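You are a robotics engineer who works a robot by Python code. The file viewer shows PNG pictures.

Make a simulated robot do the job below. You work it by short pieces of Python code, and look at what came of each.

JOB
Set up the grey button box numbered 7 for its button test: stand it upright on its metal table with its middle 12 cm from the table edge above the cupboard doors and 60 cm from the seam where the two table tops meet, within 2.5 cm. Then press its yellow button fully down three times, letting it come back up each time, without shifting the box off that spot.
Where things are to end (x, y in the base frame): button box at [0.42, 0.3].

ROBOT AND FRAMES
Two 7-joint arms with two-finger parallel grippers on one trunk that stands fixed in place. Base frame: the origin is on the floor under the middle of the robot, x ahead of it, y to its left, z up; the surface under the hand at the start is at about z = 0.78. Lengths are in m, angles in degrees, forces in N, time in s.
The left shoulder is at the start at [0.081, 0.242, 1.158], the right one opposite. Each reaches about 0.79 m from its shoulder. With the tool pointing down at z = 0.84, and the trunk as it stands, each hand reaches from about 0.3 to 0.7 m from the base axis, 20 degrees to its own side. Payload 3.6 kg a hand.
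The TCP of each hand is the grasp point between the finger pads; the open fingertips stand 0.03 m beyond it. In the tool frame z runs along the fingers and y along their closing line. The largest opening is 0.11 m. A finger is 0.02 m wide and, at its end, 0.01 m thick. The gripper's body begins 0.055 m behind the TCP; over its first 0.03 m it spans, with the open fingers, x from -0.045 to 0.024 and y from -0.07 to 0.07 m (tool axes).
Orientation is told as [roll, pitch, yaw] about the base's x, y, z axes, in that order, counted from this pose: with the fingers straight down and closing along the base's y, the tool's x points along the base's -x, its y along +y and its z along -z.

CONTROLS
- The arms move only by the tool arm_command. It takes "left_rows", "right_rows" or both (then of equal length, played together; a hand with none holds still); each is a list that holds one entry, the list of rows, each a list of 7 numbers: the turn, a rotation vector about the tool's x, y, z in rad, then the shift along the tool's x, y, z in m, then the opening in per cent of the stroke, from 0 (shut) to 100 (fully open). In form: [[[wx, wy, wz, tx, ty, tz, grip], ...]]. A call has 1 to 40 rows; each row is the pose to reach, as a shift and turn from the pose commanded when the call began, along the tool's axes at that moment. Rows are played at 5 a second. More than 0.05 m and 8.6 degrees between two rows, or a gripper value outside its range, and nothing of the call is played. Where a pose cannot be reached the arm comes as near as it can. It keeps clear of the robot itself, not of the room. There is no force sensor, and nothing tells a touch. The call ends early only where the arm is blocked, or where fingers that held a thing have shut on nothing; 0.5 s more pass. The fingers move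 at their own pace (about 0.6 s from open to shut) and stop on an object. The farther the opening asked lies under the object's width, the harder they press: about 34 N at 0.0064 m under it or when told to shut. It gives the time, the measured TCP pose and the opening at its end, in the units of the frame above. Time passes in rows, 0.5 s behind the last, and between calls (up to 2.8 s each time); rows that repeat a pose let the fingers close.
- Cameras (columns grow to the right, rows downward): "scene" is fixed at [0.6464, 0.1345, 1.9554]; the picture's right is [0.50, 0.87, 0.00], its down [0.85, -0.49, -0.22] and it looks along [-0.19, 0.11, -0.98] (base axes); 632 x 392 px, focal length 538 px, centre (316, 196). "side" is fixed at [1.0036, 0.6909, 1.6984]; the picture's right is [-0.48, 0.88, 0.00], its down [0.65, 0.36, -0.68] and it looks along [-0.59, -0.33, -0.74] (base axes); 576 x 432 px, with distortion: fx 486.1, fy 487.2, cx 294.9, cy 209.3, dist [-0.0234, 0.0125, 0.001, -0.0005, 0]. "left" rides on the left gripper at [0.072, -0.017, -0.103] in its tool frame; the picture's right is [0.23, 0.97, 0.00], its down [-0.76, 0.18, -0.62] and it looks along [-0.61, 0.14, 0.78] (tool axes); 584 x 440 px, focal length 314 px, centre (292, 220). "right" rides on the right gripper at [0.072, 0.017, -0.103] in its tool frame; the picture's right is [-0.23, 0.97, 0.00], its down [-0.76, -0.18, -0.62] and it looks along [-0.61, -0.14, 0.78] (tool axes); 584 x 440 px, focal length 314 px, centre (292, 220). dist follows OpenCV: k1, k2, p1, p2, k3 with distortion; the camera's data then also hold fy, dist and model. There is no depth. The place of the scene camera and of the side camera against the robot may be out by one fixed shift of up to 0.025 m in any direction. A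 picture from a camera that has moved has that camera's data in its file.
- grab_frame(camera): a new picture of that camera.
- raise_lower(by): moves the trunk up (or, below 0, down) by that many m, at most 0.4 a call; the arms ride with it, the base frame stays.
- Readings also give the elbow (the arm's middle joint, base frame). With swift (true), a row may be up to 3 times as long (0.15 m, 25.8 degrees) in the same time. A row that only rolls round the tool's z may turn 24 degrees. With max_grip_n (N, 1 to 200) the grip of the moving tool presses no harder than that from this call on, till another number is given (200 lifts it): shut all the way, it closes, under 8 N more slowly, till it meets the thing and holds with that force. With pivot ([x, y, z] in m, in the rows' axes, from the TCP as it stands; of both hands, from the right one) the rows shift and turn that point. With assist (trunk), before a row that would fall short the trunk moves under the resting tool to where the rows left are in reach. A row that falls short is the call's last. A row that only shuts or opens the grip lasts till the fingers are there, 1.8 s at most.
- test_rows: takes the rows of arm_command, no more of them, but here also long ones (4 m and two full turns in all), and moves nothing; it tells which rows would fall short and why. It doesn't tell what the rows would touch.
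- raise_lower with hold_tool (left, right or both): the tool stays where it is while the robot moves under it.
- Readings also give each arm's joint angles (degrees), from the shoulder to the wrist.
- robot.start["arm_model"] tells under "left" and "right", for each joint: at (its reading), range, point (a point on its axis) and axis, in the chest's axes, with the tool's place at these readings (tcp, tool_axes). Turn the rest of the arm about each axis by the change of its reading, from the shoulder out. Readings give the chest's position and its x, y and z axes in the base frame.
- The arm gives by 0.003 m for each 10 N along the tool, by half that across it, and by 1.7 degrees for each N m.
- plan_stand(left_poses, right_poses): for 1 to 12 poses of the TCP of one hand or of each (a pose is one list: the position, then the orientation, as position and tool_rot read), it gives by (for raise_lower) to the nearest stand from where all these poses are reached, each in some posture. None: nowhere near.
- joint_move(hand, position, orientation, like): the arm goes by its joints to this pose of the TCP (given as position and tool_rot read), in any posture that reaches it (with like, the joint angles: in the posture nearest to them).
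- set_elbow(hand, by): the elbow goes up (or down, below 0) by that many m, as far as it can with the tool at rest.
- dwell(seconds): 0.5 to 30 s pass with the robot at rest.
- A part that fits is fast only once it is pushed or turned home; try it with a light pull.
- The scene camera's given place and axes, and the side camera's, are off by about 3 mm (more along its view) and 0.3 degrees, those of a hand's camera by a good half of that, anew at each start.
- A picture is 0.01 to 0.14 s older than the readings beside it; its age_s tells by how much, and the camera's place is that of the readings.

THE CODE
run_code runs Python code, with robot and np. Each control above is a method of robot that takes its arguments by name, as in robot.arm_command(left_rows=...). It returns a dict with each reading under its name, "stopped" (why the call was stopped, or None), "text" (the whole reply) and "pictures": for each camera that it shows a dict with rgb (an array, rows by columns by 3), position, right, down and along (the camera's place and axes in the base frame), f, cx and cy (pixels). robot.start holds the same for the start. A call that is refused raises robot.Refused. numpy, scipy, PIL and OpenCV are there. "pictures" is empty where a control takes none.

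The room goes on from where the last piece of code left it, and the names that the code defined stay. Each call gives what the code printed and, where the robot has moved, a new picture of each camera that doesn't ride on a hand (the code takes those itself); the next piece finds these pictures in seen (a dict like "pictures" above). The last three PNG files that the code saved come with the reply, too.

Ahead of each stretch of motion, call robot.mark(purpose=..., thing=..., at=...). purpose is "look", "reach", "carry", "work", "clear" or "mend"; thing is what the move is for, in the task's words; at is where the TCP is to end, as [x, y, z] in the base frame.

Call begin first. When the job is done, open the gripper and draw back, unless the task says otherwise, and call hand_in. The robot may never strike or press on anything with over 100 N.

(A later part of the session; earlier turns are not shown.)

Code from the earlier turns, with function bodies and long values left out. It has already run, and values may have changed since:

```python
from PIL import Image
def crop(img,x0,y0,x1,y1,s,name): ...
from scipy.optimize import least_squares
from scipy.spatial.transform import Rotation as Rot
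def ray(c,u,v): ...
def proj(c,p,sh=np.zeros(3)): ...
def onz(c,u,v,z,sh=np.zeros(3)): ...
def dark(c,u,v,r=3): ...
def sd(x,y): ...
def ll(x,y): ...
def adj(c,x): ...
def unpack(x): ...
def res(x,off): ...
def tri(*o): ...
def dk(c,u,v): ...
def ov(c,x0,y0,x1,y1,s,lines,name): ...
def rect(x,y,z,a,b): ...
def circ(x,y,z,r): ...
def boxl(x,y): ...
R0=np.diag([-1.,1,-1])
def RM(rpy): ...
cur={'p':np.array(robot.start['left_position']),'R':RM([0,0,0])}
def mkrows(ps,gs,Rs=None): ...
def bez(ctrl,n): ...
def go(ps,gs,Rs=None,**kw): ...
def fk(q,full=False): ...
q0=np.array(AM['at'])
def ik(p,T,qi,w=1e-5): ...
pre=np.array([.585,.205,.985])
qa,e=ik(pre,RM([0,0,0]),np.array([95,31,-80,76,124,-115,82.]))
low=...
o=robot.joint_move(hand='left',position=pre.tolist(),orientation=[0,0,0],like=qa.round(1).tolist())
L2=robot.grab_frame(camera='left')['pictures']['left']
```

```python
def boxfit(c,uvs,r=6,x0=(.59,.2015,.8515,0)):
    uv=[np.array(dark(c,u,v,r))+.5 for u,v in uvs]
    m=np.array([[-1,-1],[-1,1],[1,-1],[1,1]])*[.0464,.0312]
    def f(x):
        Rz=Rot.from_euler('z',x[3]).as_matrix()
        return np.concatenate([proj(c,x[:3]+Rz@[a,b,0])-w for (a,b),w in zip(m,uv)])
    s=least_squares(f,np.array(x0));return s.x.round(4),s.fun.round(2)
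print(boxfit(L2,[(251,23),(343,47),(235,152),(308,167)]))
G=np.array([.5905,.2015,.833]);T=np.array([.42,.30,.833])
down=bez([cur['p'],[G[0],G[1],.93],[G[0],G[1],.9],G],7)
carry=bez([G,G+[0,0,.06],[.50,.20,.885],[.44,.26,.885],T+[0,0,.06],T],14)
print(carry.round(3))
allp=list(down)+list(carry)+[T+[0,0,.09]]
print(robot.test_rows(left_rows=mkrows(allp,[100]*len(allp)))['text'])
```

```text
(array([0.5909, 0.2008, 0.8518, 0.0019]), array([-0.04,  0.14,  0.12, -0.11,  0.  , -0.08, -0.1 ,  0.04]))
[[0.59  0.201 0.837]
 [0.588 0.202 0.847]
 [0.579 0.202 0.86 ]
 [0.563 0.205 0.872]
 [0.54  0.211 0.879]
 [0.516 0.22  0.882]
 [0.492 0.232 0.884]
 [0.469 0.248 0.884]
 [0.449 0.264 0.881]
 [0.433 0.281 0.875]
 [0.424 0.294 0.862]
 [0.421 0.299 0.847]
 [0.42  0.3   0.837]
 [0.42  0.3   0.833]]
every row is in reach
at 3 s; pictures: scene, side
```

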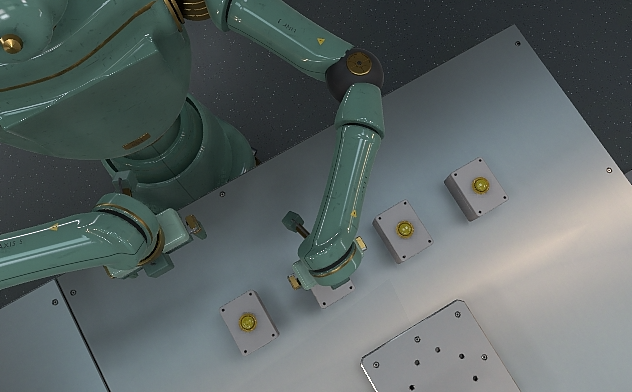

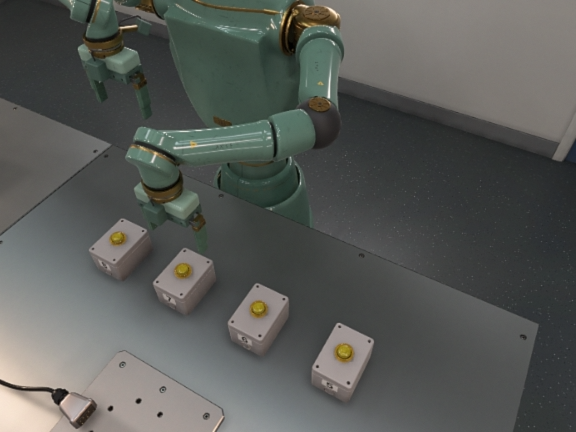

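```python
G=np.array([.5905,.201,.833])
down=bez([cur['p'],[G[0],G[1],.93],[G[0],G[1],.9],G],7)
robot.mark(purpose='reach',thing='grey button box numbered 7',at=G.tolist())
o=go(list(down)+[G],[100]*7+[0],max_grip_n=30)
L3=robot.grab_frame(camera='left')['pictures']['left']
ov(L3,0,0,584,440,2,boxl(.5905,.201),'l.png')
```

```text
None 6.3 cmd [0.5905 0.201  0.833 ] at [0.5912, 0.2021, 0.8319] [-0.1, 0.2, -0.1] 0.0799 [80.4, 28.1, -81.5, 68.5, 105.3, -99.8, 70.7]
at 6 s; pictures: scene, side, l.png
```

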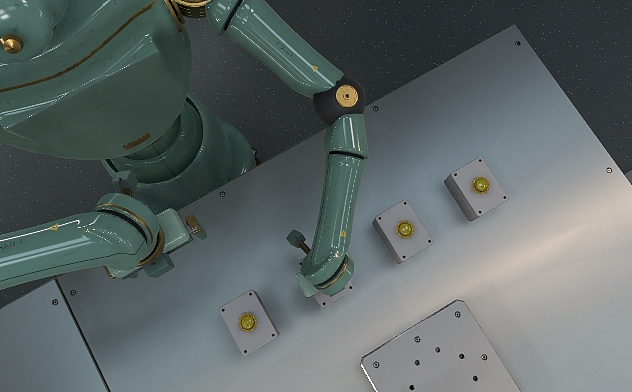

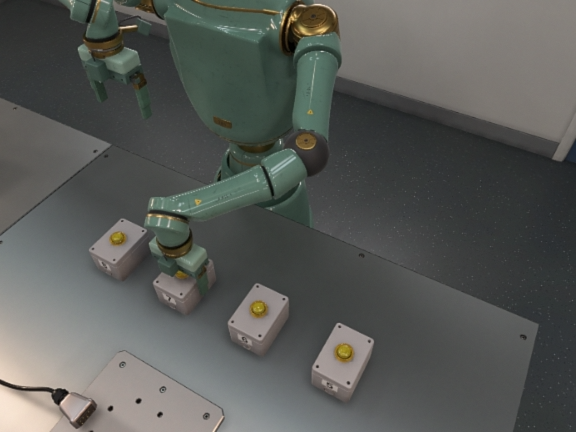

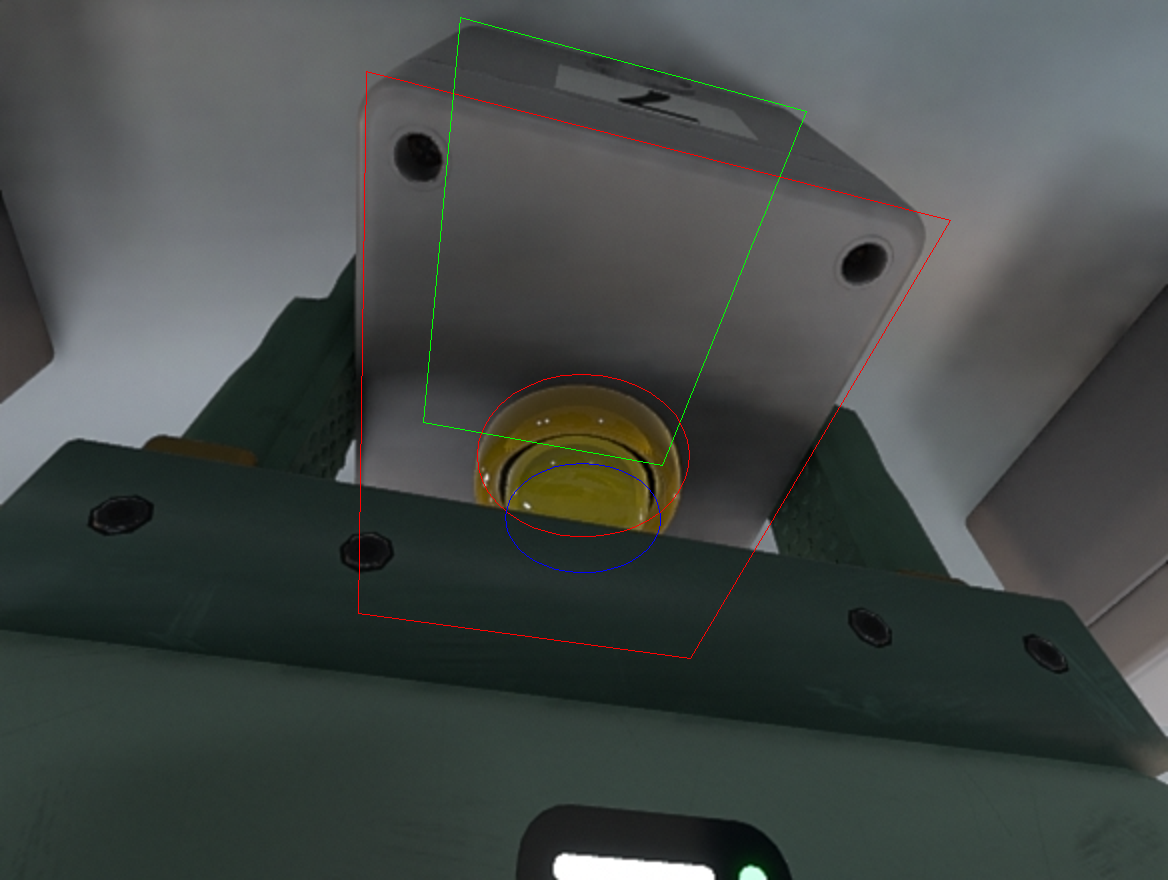

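```python
T=np.array([.42,.30,.8325])
carry=bez([G,G+[0,0,.06],[.50,.20,.885],[.44,.26,.885],T+[0,0,.06],T],14)
robot.mark(purpose='carry',thing='grey button box numbered 7',at=T.tolist())
o=go(carry,0)
L4=robot.grab_frame(camera='left')['pictures']['left']
ov(L4,0,0,584,440,2,boxl(.42,.3),'l.png')
```

```text
None 9.4 cmd [0.42   0.3    0.8325] at [0.4209, 0.301, 0.8326] [-0.1, 0.2, -0.1] 0.0798 [73.4, 63.6, -84.2, 115.4, 100.1, -94.4, 81.2]
at 9 s; pictures: scene, side, l.png
```

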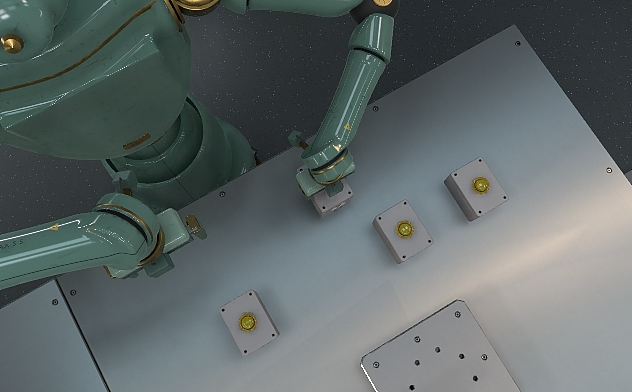

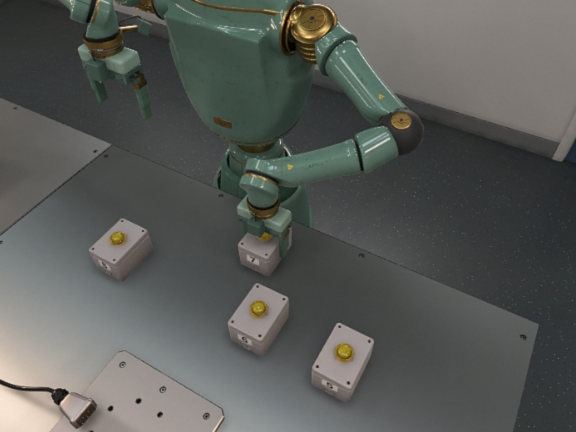

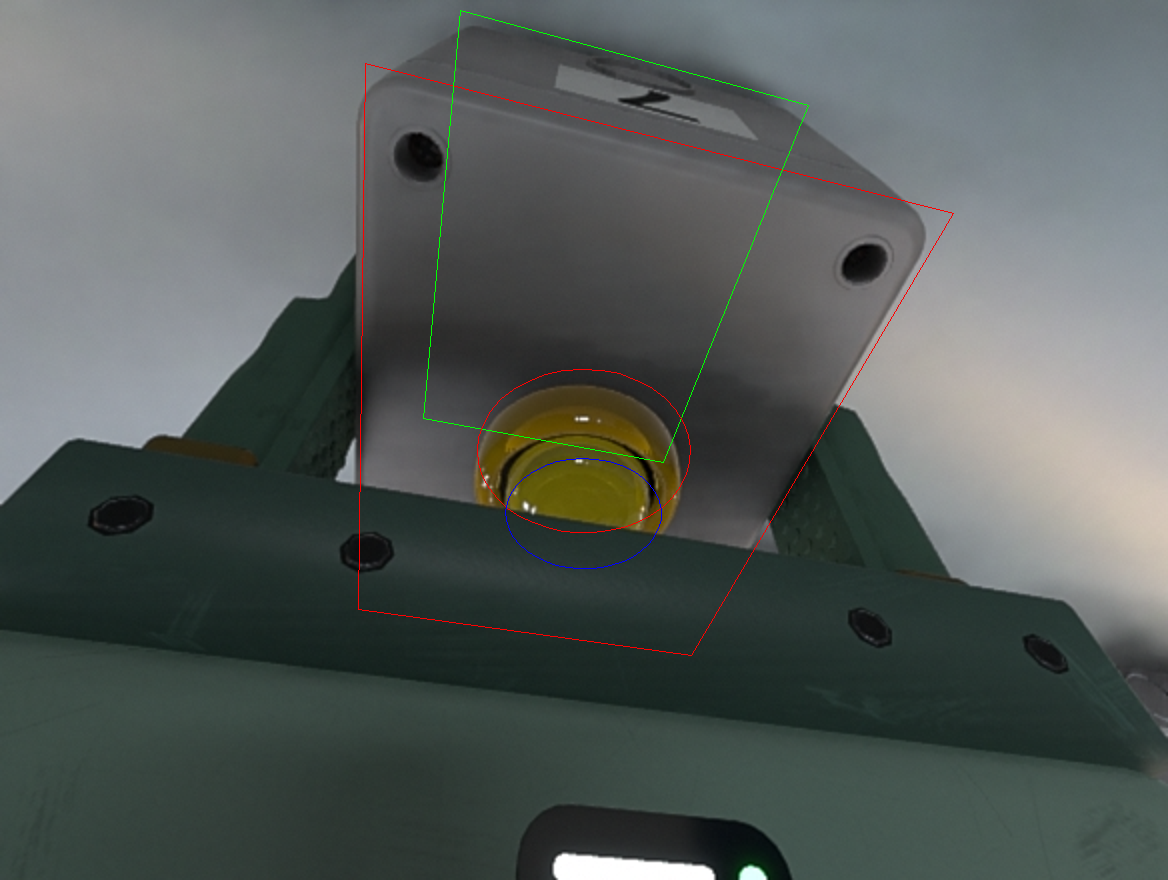

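```python
robot.mark(purpose='clear',thing='grey button box numbered 7',at=[.42,.3,.92])
zs=[.8325,.845,.872,.898,.912,.918,.92]
o=go([[.42,.3,z] for z in zs],[92,92,92,92,55,20,0])
L5=robot.grab_frame(camera='left')['pictures']['left']
ov(L5,0,0,584,440,2,boxl(.42,.3),'l.png')
D5=robot.grab_frame(camera='side')['pictures']['side']
crop(D5['rgb'],220,180,310,285,9,'a.png')
```

```text
None 12.0 cmd [0.42 0.3  0.92] at [0.4203, 0.2995, 0.9191] [-0.2, 0.0, -0.1] 0.058 [84.6, 66.5, -81.7, 120.8, 116.0, -106.8, 87.8]
at 13 s; pictures: scene, side, l.png, a.png
```

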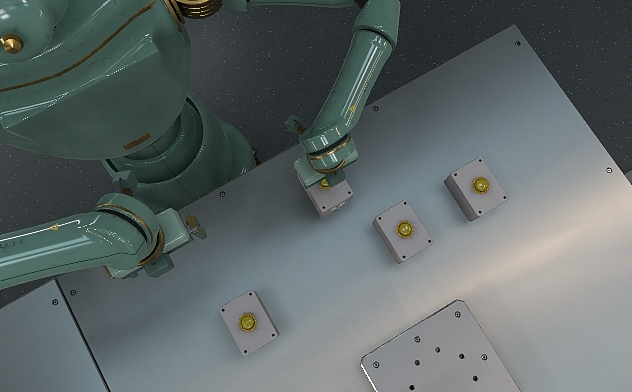

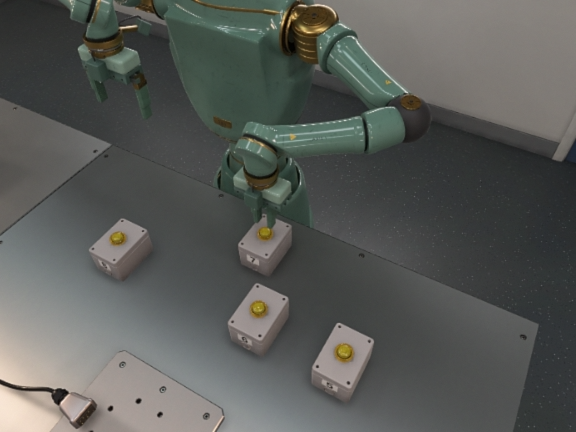

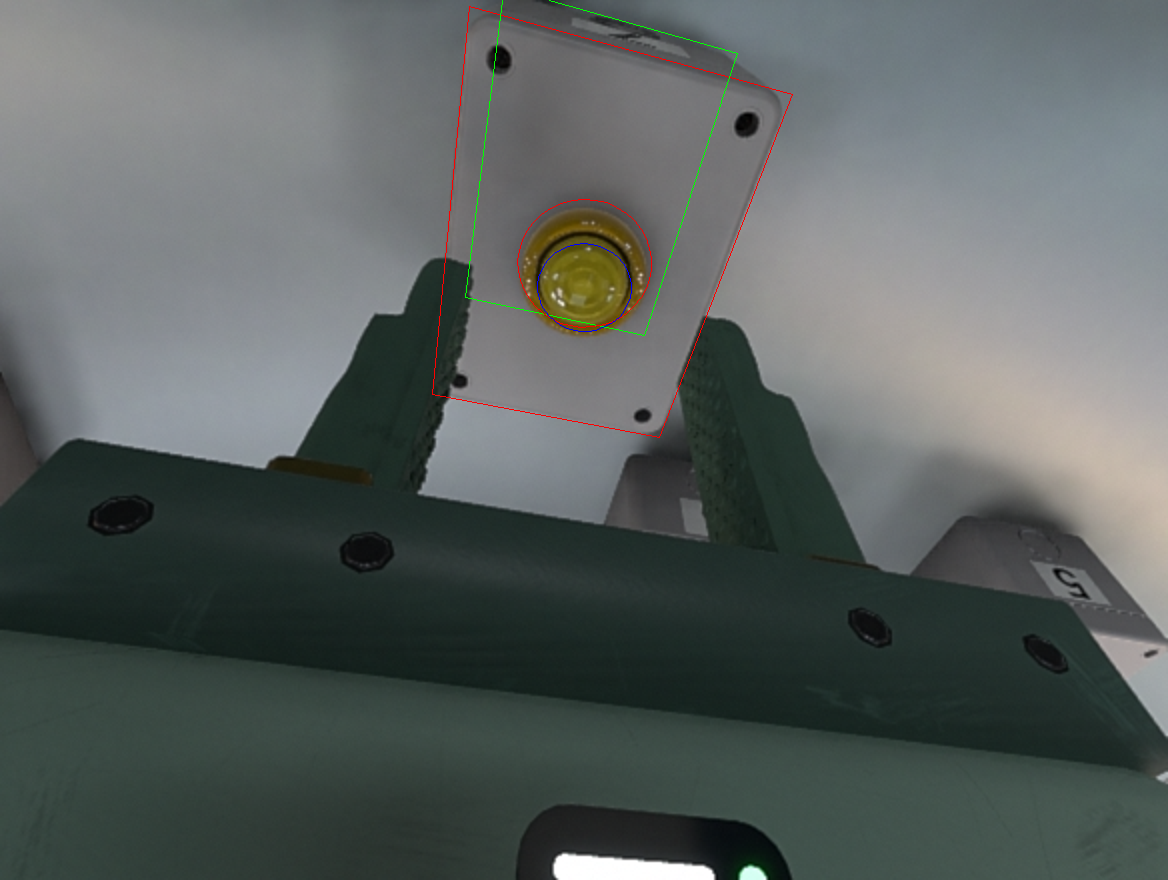

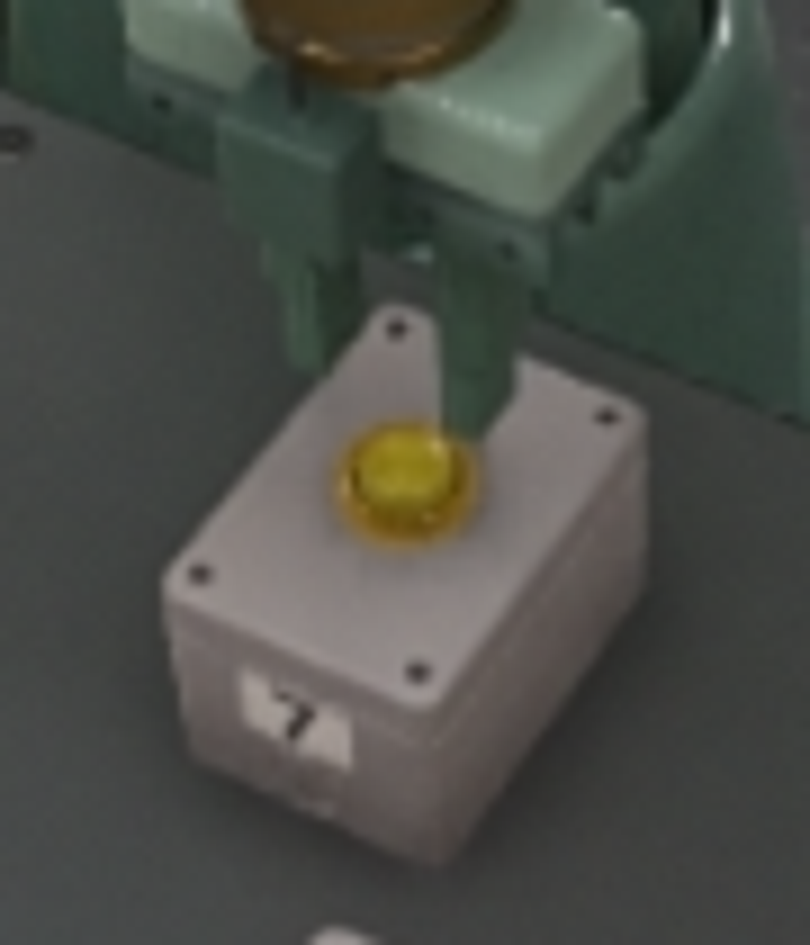

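```python
print(boxfit(L5,[(249,30),(373,62),(230,190.5),(321,207.5)],r=8,x0=(.42,.3,.85,0)))
g=robot.grab_frame(camera='left');print({k:v for k,v in g.items() if k!='pictures'})
L6=g['pictures']['left']
ov(L6,200,60,390,260,5,boxl(.42,.3),'l.png')
# button's profile on the neighbour, seen slantwise
print(boxfit(L2,[(507,93),(579,112),(442.5,196),(502.5,208)],r=4,x0=(.59,.39,.85,0)))
ov(L2,470,125,545,195,12,[(circ(.592,.389,.8518,.018),(255,0,0)),(circ(.592,.389,.858,.0135),(0,255,0)),(circ(.592,.389,.865,.011),(0,0,255))],'a.png')
ov(L2,0,5,60,85,12,[(circ(.592,.0205,.8518,.018),(255,0,0)),(circ(.592,.0205,.858,.0135),(0,255,0)),(circ(.592,.0205,.865,.011),(0,0,255))],'r.png')
```

```text
(array([ 0.4213,  0.2999,  0.8502, -0.0041]), array([-0.54, -0.24,  0.34,  0.26,  0.95, -0.15, -0.68,  0.15]))
{'stopped': None, 'text': 'taken', 'taken': ''}
(array([0.5923, 0.3886, 0.8517, 0.0081]), array([-0.06, -0.14, -0.08, -0.07,  0.33, -0.01, -0.16,  0.28]))
at 13 s; pictures: l.png, a.png, r.png
```

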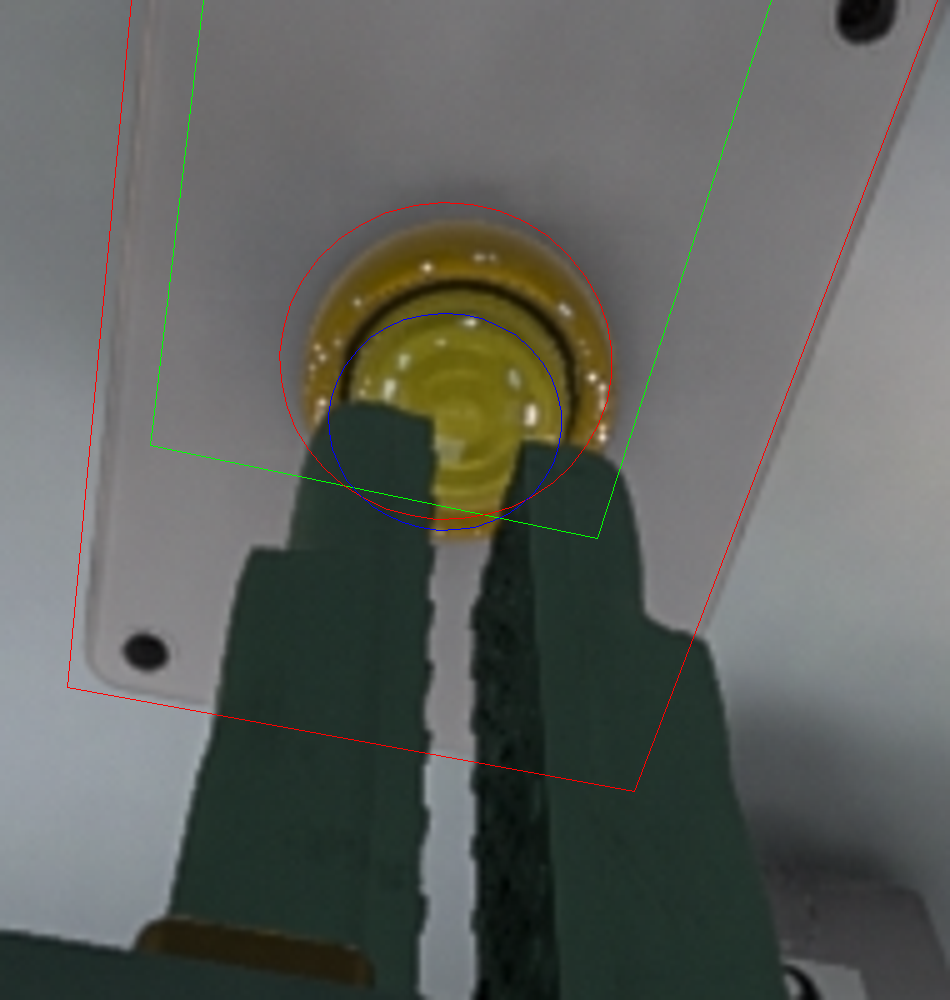

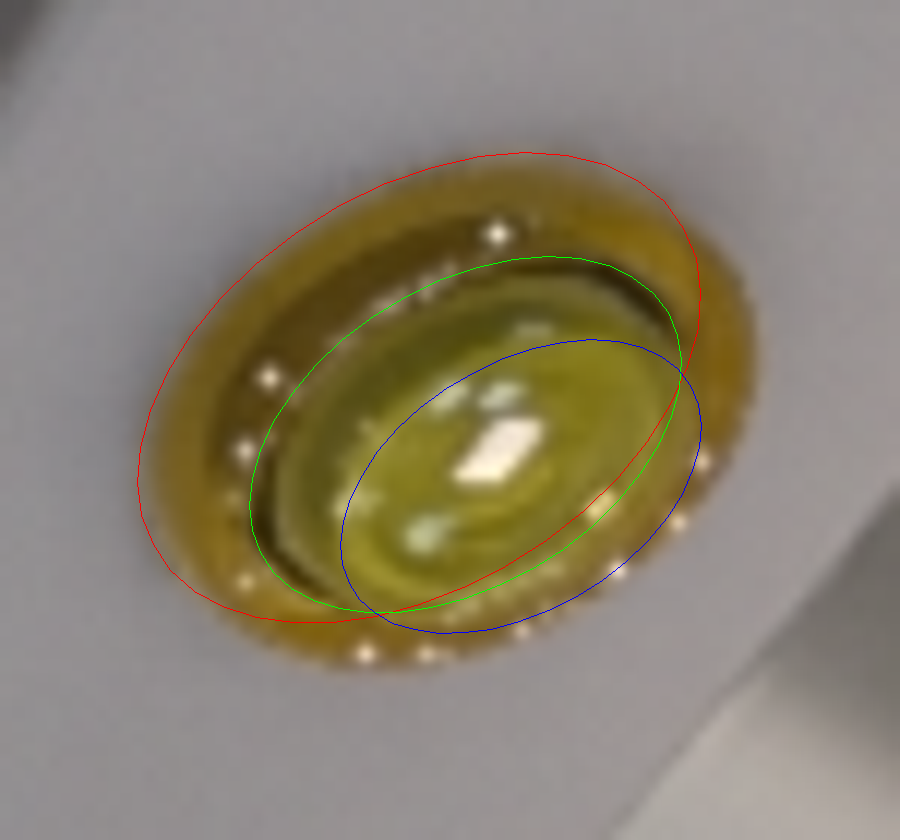

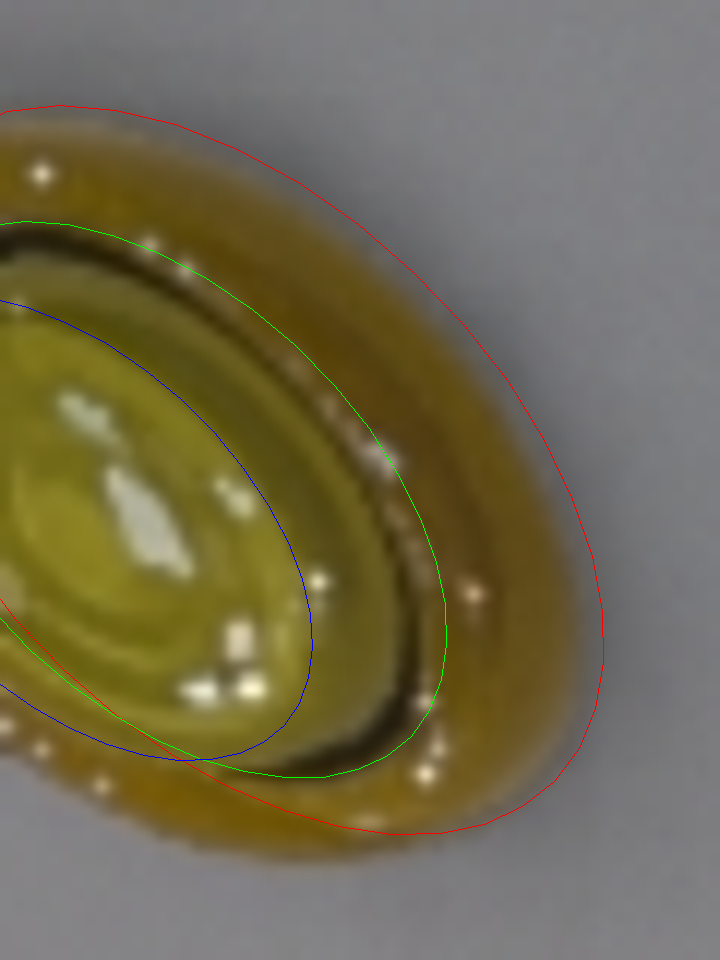

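```python
L7=robot.grab_frame(camera='left')['pictures']['left']
for c in (L5,L6,L7): print(c['position'],c['right'],c['along'])
ov(L7,200,60,390,260,5,boxl(.42,.3),'l.png')
TC={'position':np.array([.072,-.017,-.103]),'right':np.array([.2265,.974,0]),'down':np.array([-.7623,.177,-.6224]),'along':np.array([-.606,.141,.7827]),'f':314.1,'cx':292,'cy':220}
for uv in [(168.5,117.5),(169.5,157),(150,113),(409,171),(392.5,202),(422,172)]: print(uv,onz(TC,*uv,.03).round(4))
crop(L2['rgb'],370,150,470,250,9,'a.png')
```

```text
[0.3489 0.2842 1.0222] [-0.2252  0.9743 -0.004 ] [ 0.6073  0.1371 -0.7827]
[0.3478 0.2846 1.0229] [-0.226   0.9741  0.002 ] [ 0.6072  0.1425 -0.7817]
[0.3478 0.2846 1.0229] [-0.226   0.9741  0.002 ] [ 0.6072  0.1425 -0.7817]
(168.5, 117.5) [ 0.0118 -0.0574  0.03  ]
(169.5, 157) [-0.0073 -0.0572  0.03  ]
(150, 113) [ 0.012  -0.0651  0.03  ]
(409, 171) [0.0111 0.055  0.03  ]
(392.5, 202) [-0.0076  0.0549  0.03  ]
(422, 172) [0.012  0.0613 0.03  ]
at 13 s; pictures: l.png, a.png
```

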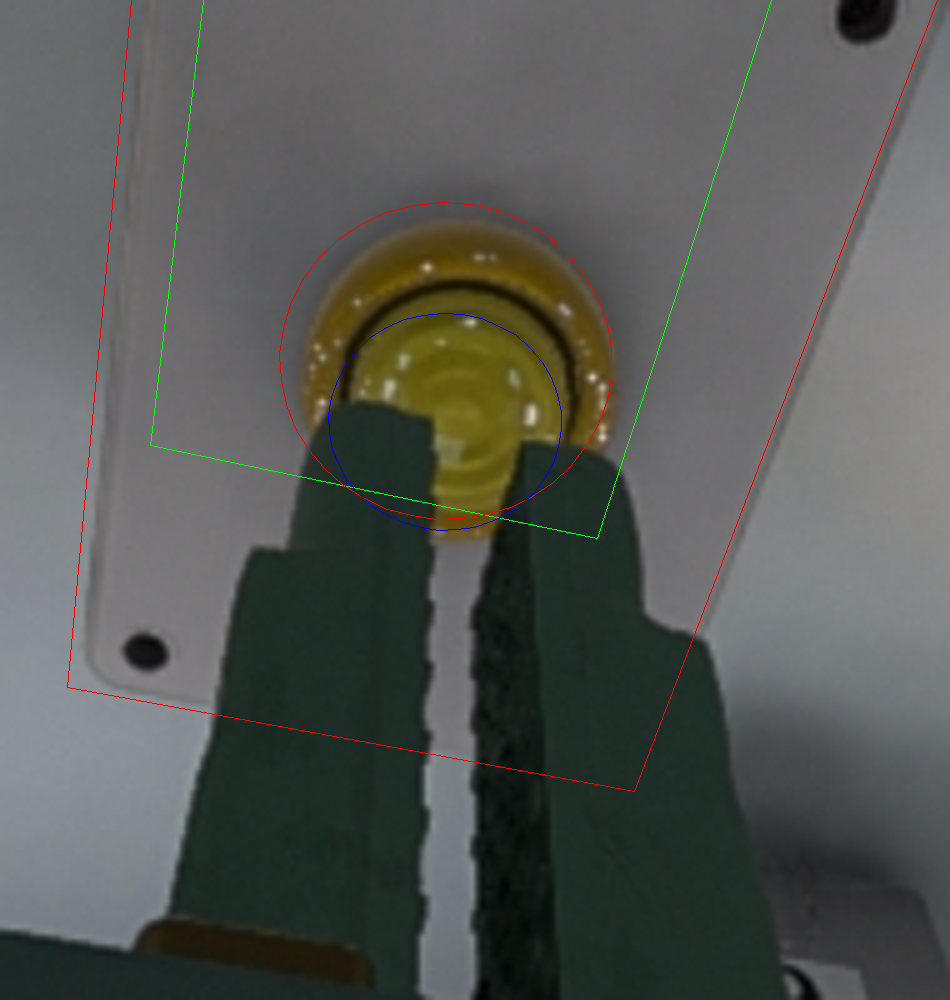

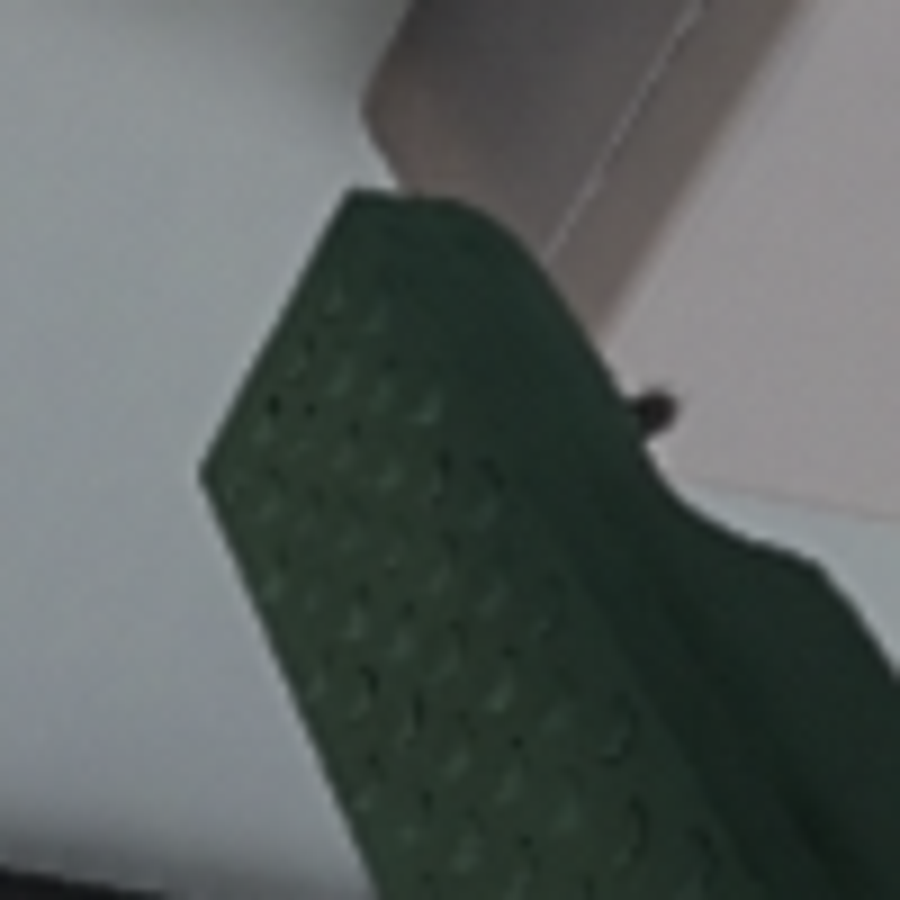

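```python
B=np.array([.422,.3003])
robot.mark(purpose='reach',thing='yellow button of box 7',at=[B[0],B[1],.90])
o=go([[.421,.3002,.915],[B[0],B[1],.906],[B[0],B[1],.90]],0,max_grip_n=200)
def look():
    a=robot.grab_frame(camera='left')['pictures']['left'];b=robot.grab_frame(camera='side')['pictures']['side']
    crop(a['rgb'],230,100,360,230,7,'l.png');crop(b['rgb'],235,200,300,265,13,'a.png');return a,b
L8,D8=look()
```

```text
None 14.7 cmd [0.422  0.3003 0.9   ] at [0.4231, 0.3011, 0.8998] [0.1, 0.0, -0.2] 0.0 [81.9, 65.8, -82.1, 119.7, 112.1, -104.2, 86.4]
at 15 s; pictures: scene, side, l.png, a.png
```

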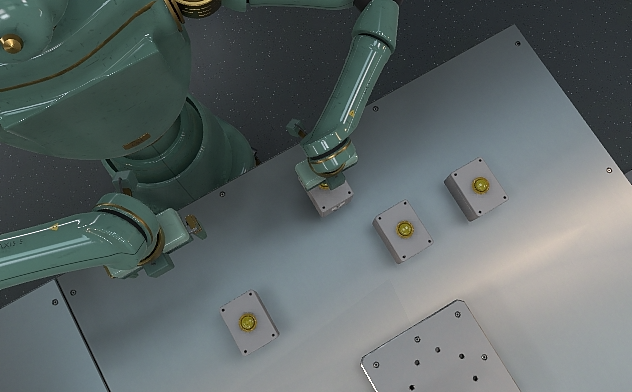

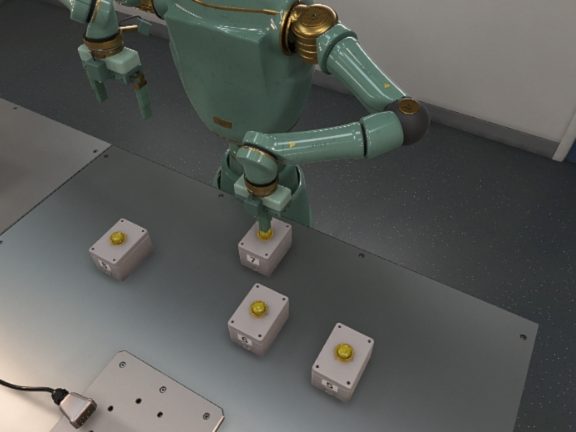

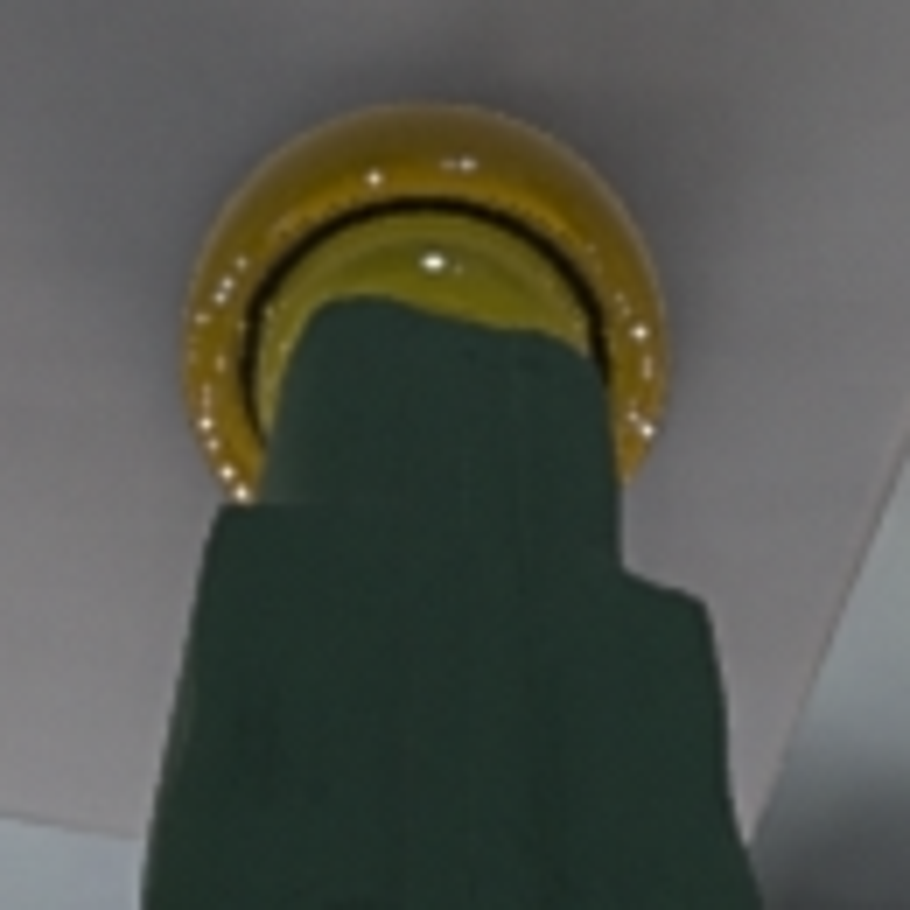

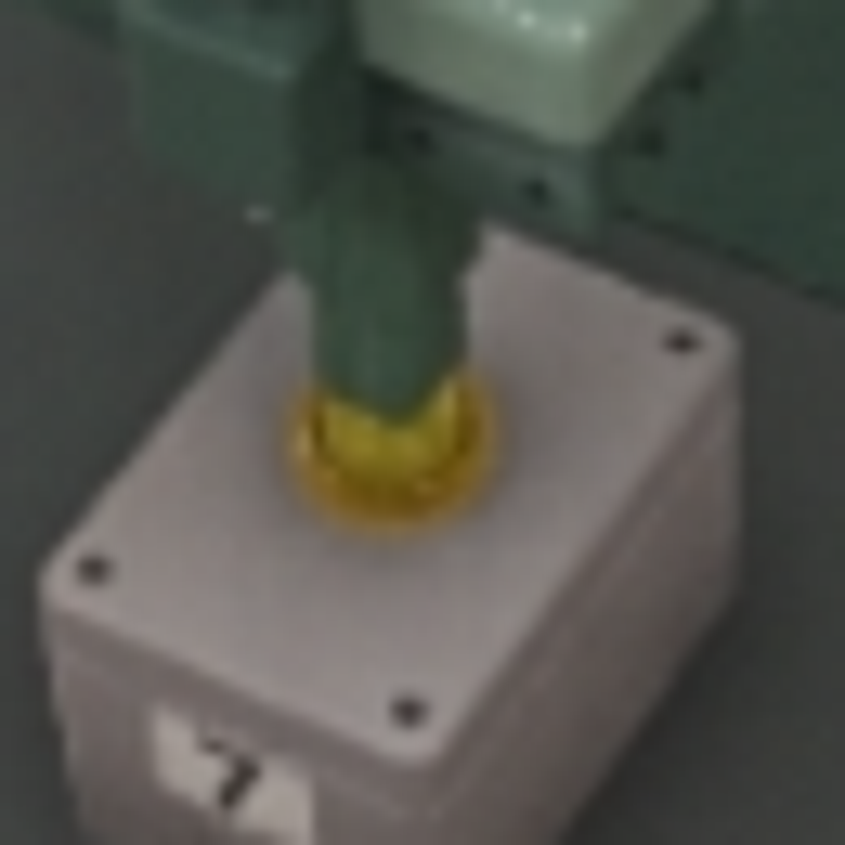

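```python
robot.mark(purpose='work',thing='yellow button of box 7',at=[B[0],B[1],.882])
o=go([[B[0],B[1],z] for z in (.895,.890,.8855,.882)],0)
L9,D9=look();print(L8['position'],L9['position'],o['chest position'])
```

```text
None 15.8 cmd [0.422  0.3003 0.882 ] at [0.4215, 0.3009, 0.8903] [0.2, -0.2, -0.1] 0.0 [80.1, 65.6, -82.2, 119.2, 109.8, -102.5, 85.4]
[0.3489 0.2838 1.0033] [0.3488 0.2832 0.9939] [0.0603, -0.0009, 1.1624]
at 16 s; pictures: scene, side, l.png, a.png
```

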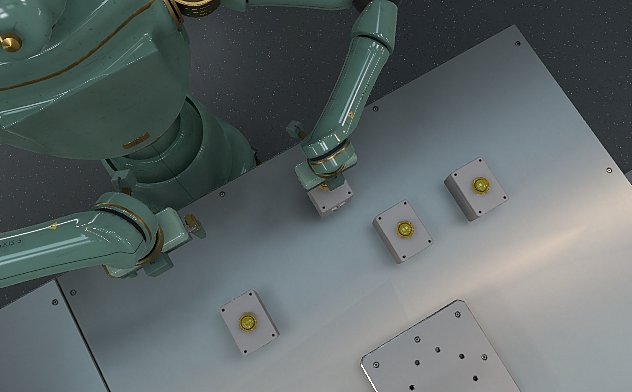

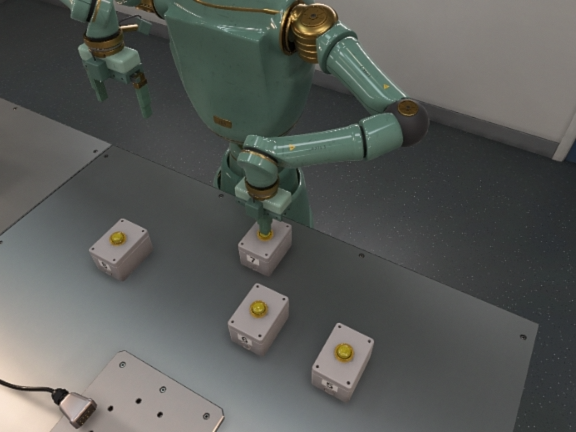

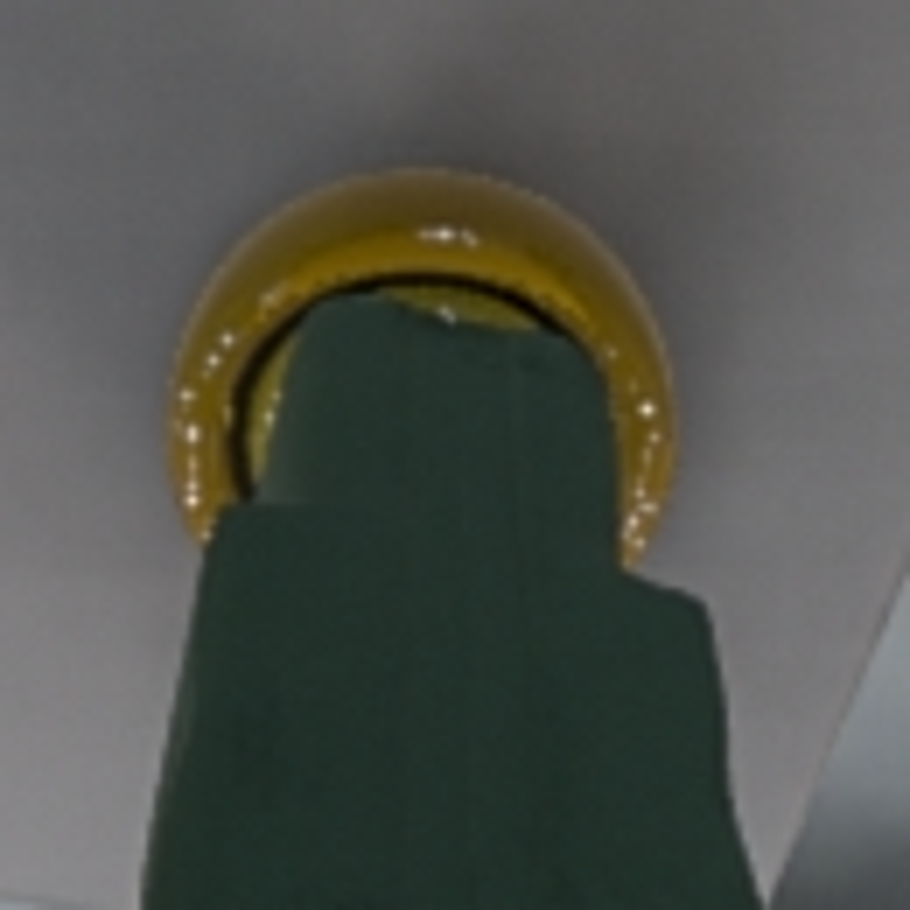

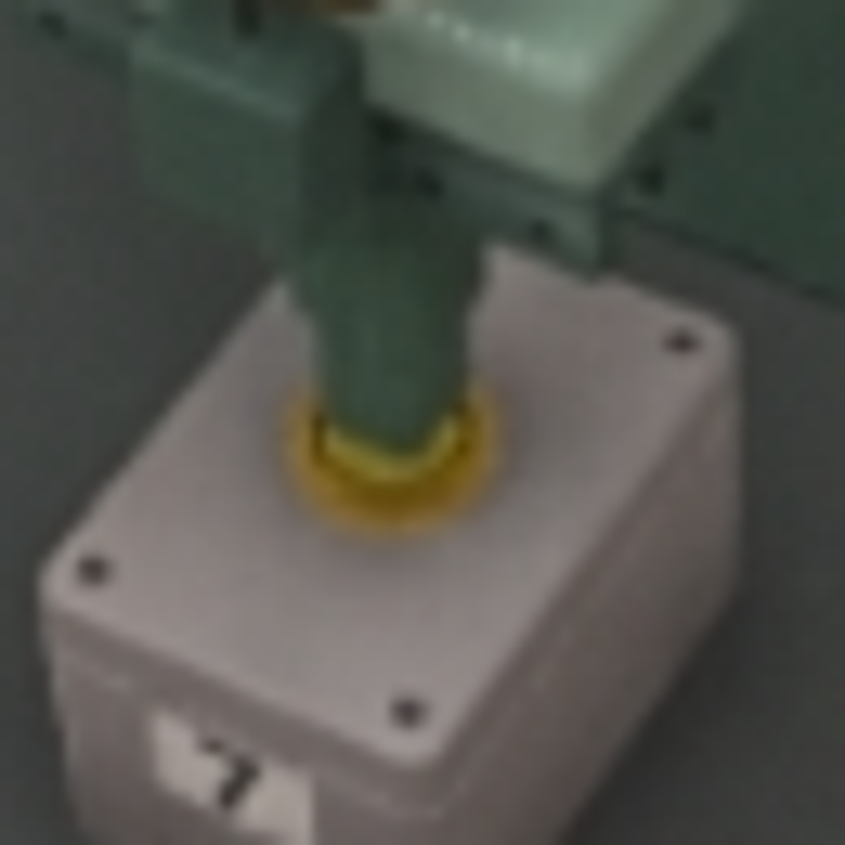

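```python
from scipy.ndimage import map_coordinates
def ringpts(c,ctr,z,r,angs):
    g=c['rgb'].astype(float)[...,:2].mean(2);out=[]
    for a in angs:
        rs=np.linspace(r-.0025,r+.0025,51)
        uv=np.array([proj(c,[ctr[0]+q*np.cos(a),ctr[1]+q*np.sin(a),z]) for q in rs])
        v=map_coordinates(g,[uv[:,1]-.5,uv[:,0]-.5],order=3);out.append(uv[v.argmin()])
    return np.array(out)
def fitc(c,uv,z):
    p=np.array([onz(c,*w,z)[:2] for w in uv])
    s=least_squares(lambda x:np.linalg.norm(p-x[:2],axis=1)-x[2],np.r_[p.mean(0)+[.005,0],.013],loss='soft_l1',f_scale=1e-4);return s.x.round(4),np.median(abs(s.fun)).round(5)
A=np.radians(np.arange(100,270,6))
for n,c,ct in [('L2',L2,(.591,.2008)),('L3',L3,(.591,.2005)),('L5',L5,(.421,.30)),('L8',L8,(.421,.30)),('L9',L9,(.421,.30))]:
    uv=ringpts(c,ct,.858,.013,A)
    print(n,[fitc(c,uv,z) for z in (.857,.860)])
L9b,D9b=look()
ims=[Image.fromarray(c['rgb'][220:246,252:278]).resize((416,416),Image.LANCZOS) for c in (D5,D8,D9b)]
Image.fromarray(np.hstack([np.array(i) for i in ims])).save('a.png')
def br(c,x0,y0,x1,y1,s): return np.array(Image.fromarray(np.clip(c['rgb'][y0:y1,x0:x1]*1.9,0,255).astype('uint8')).resize(((x1-x0)*s,(y1-y0)*s),Image.LANCZOS))
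Image.fromarray(np.vstack([br(L8,250,110,335,165,10),br(L9b,250,120,335,175,10)])).save('l.png')
Image.fromarray(br(L3,230,185,350,275,8)).save('r.png')
```

```text
L2 [(array([0.5913, 0.201 , 0.013 ]), np.float64(7e-05)), (array([0.5903, 0.2008, 0.0128]), np.float64(6e-05))]
L3 [(array([0.5931, 0.2006, 0.0133]), np.float64(5e-05)), (array([0.5903, 0.2   , 0.0128]), np.float64(5e-05))]
L5 [(array([0.4213, 0.3002, 0.0129]), np.float64(5e-05)), (array([0.42  , 0.2999, 0.0126]), np.float64(4e-05))]
L8 [(array([0.4202, 0.3   , 0.0129]), np.float64(5e-05)), (array([0.4188, 0.2996, 0.0127]), np.float64(5e-05))]
L9 [(array([0.4218, 0.2992, 0.0127]), np.float64(0.00012)), (array([0.4202, 0.2988, 0.0125]), np.float64(0.00011))]
at 16 s; pictures: a.png, l.png, r.png
```

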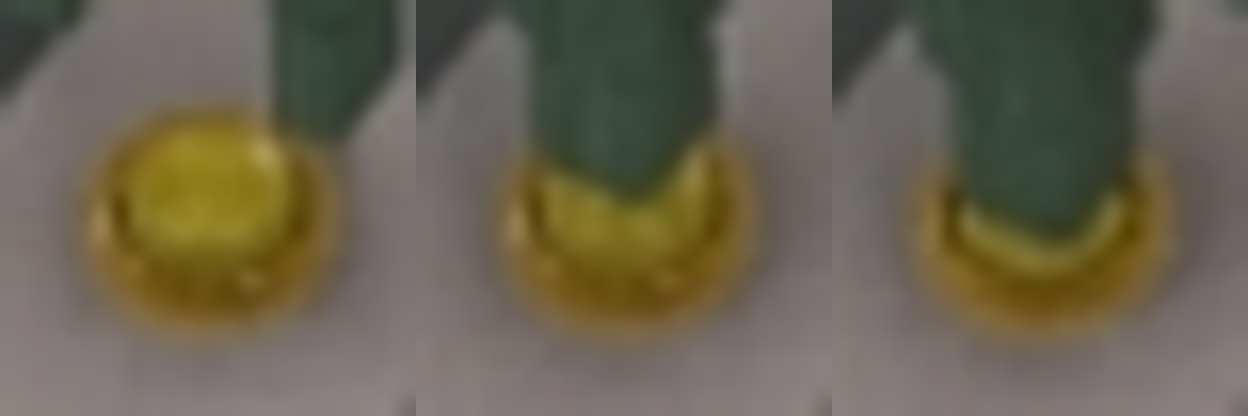

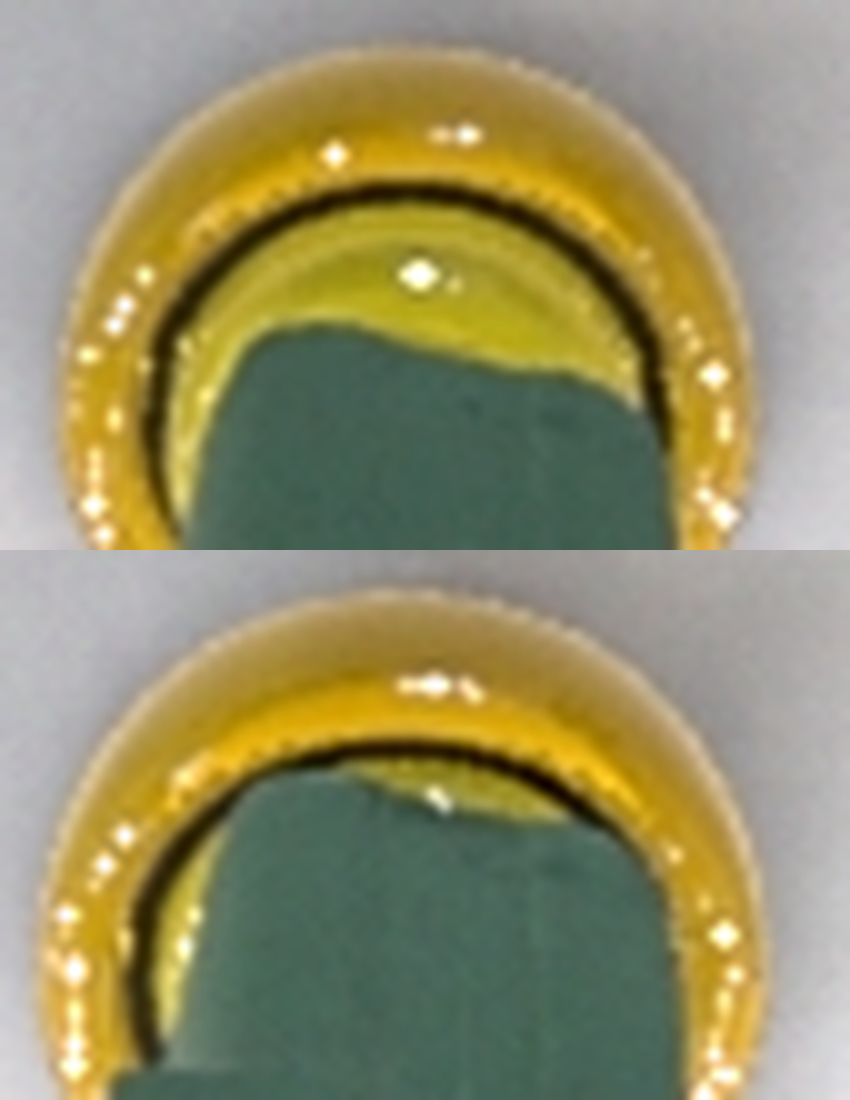

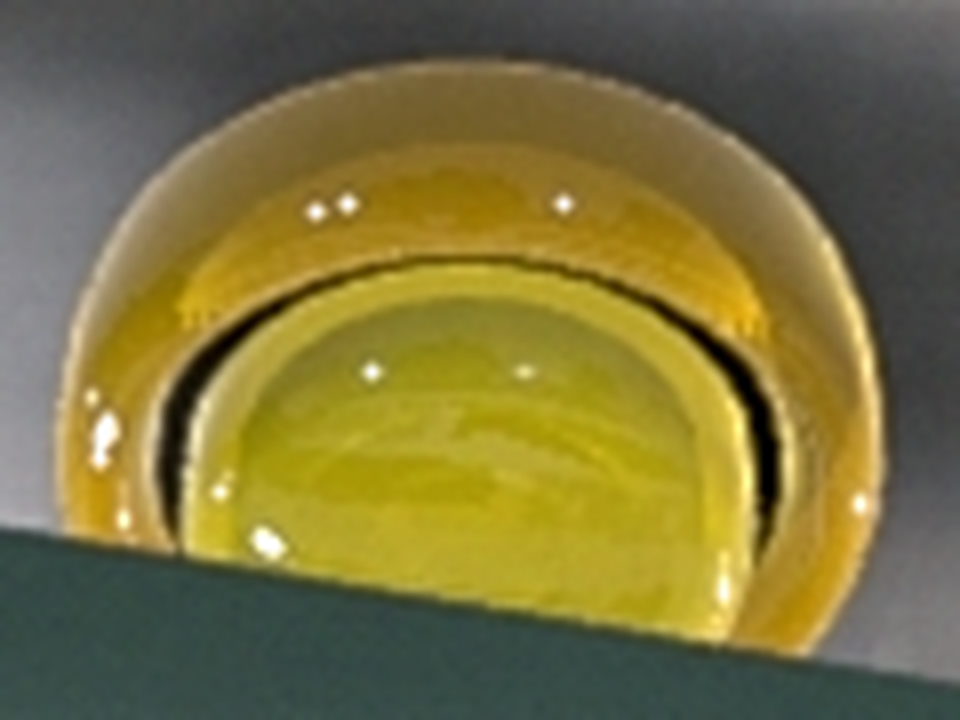

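```python
robot.mark(purpose='work',thing='yellow button of box 7',at=[B[0],B[1],.879])
o=go([[B[0],B[1],.879]],0)
L10,D10=look();print(L9b['position'],L10['position'],o['chest position'],o['chest axes'])
for n,c in [('L8',L8),('L9',L9),('L9b',L9b),('L10',L10)]:
    Image.fromarray(c['rgb']).save(n+'.jpg')
Image.fromarray(np.vstack([br(L9b,250,120,335,175,10),br(L10,250,120,335,175,10)])).save('l.png')
Image.fromarray(np.hstack([L9b['rgb'],L10['rgb']])).save('r.png')
```

```text
None 16.2 cmd [0.422  0.3003 0.879 ] at [0.4215, 0.3009, 0.8902] [0.2, -0.2, -0.1] 0.0 [80.1, 65.5, -82.2, 119.0, 109.7, -102.5, 85.4]
[0.3488 0.2832 0.9939] [0.3487 0.2831 0.9937] [0.0591, -0.0008, 1.1625] [[0.9856, 0.0003, -0.1691], [-0.0002, 1.0, 0.0008], [0.1691, -0.0008, 0.9856]]
at 16 s; pictures: scene, side, a.png, l.png, r.png
```

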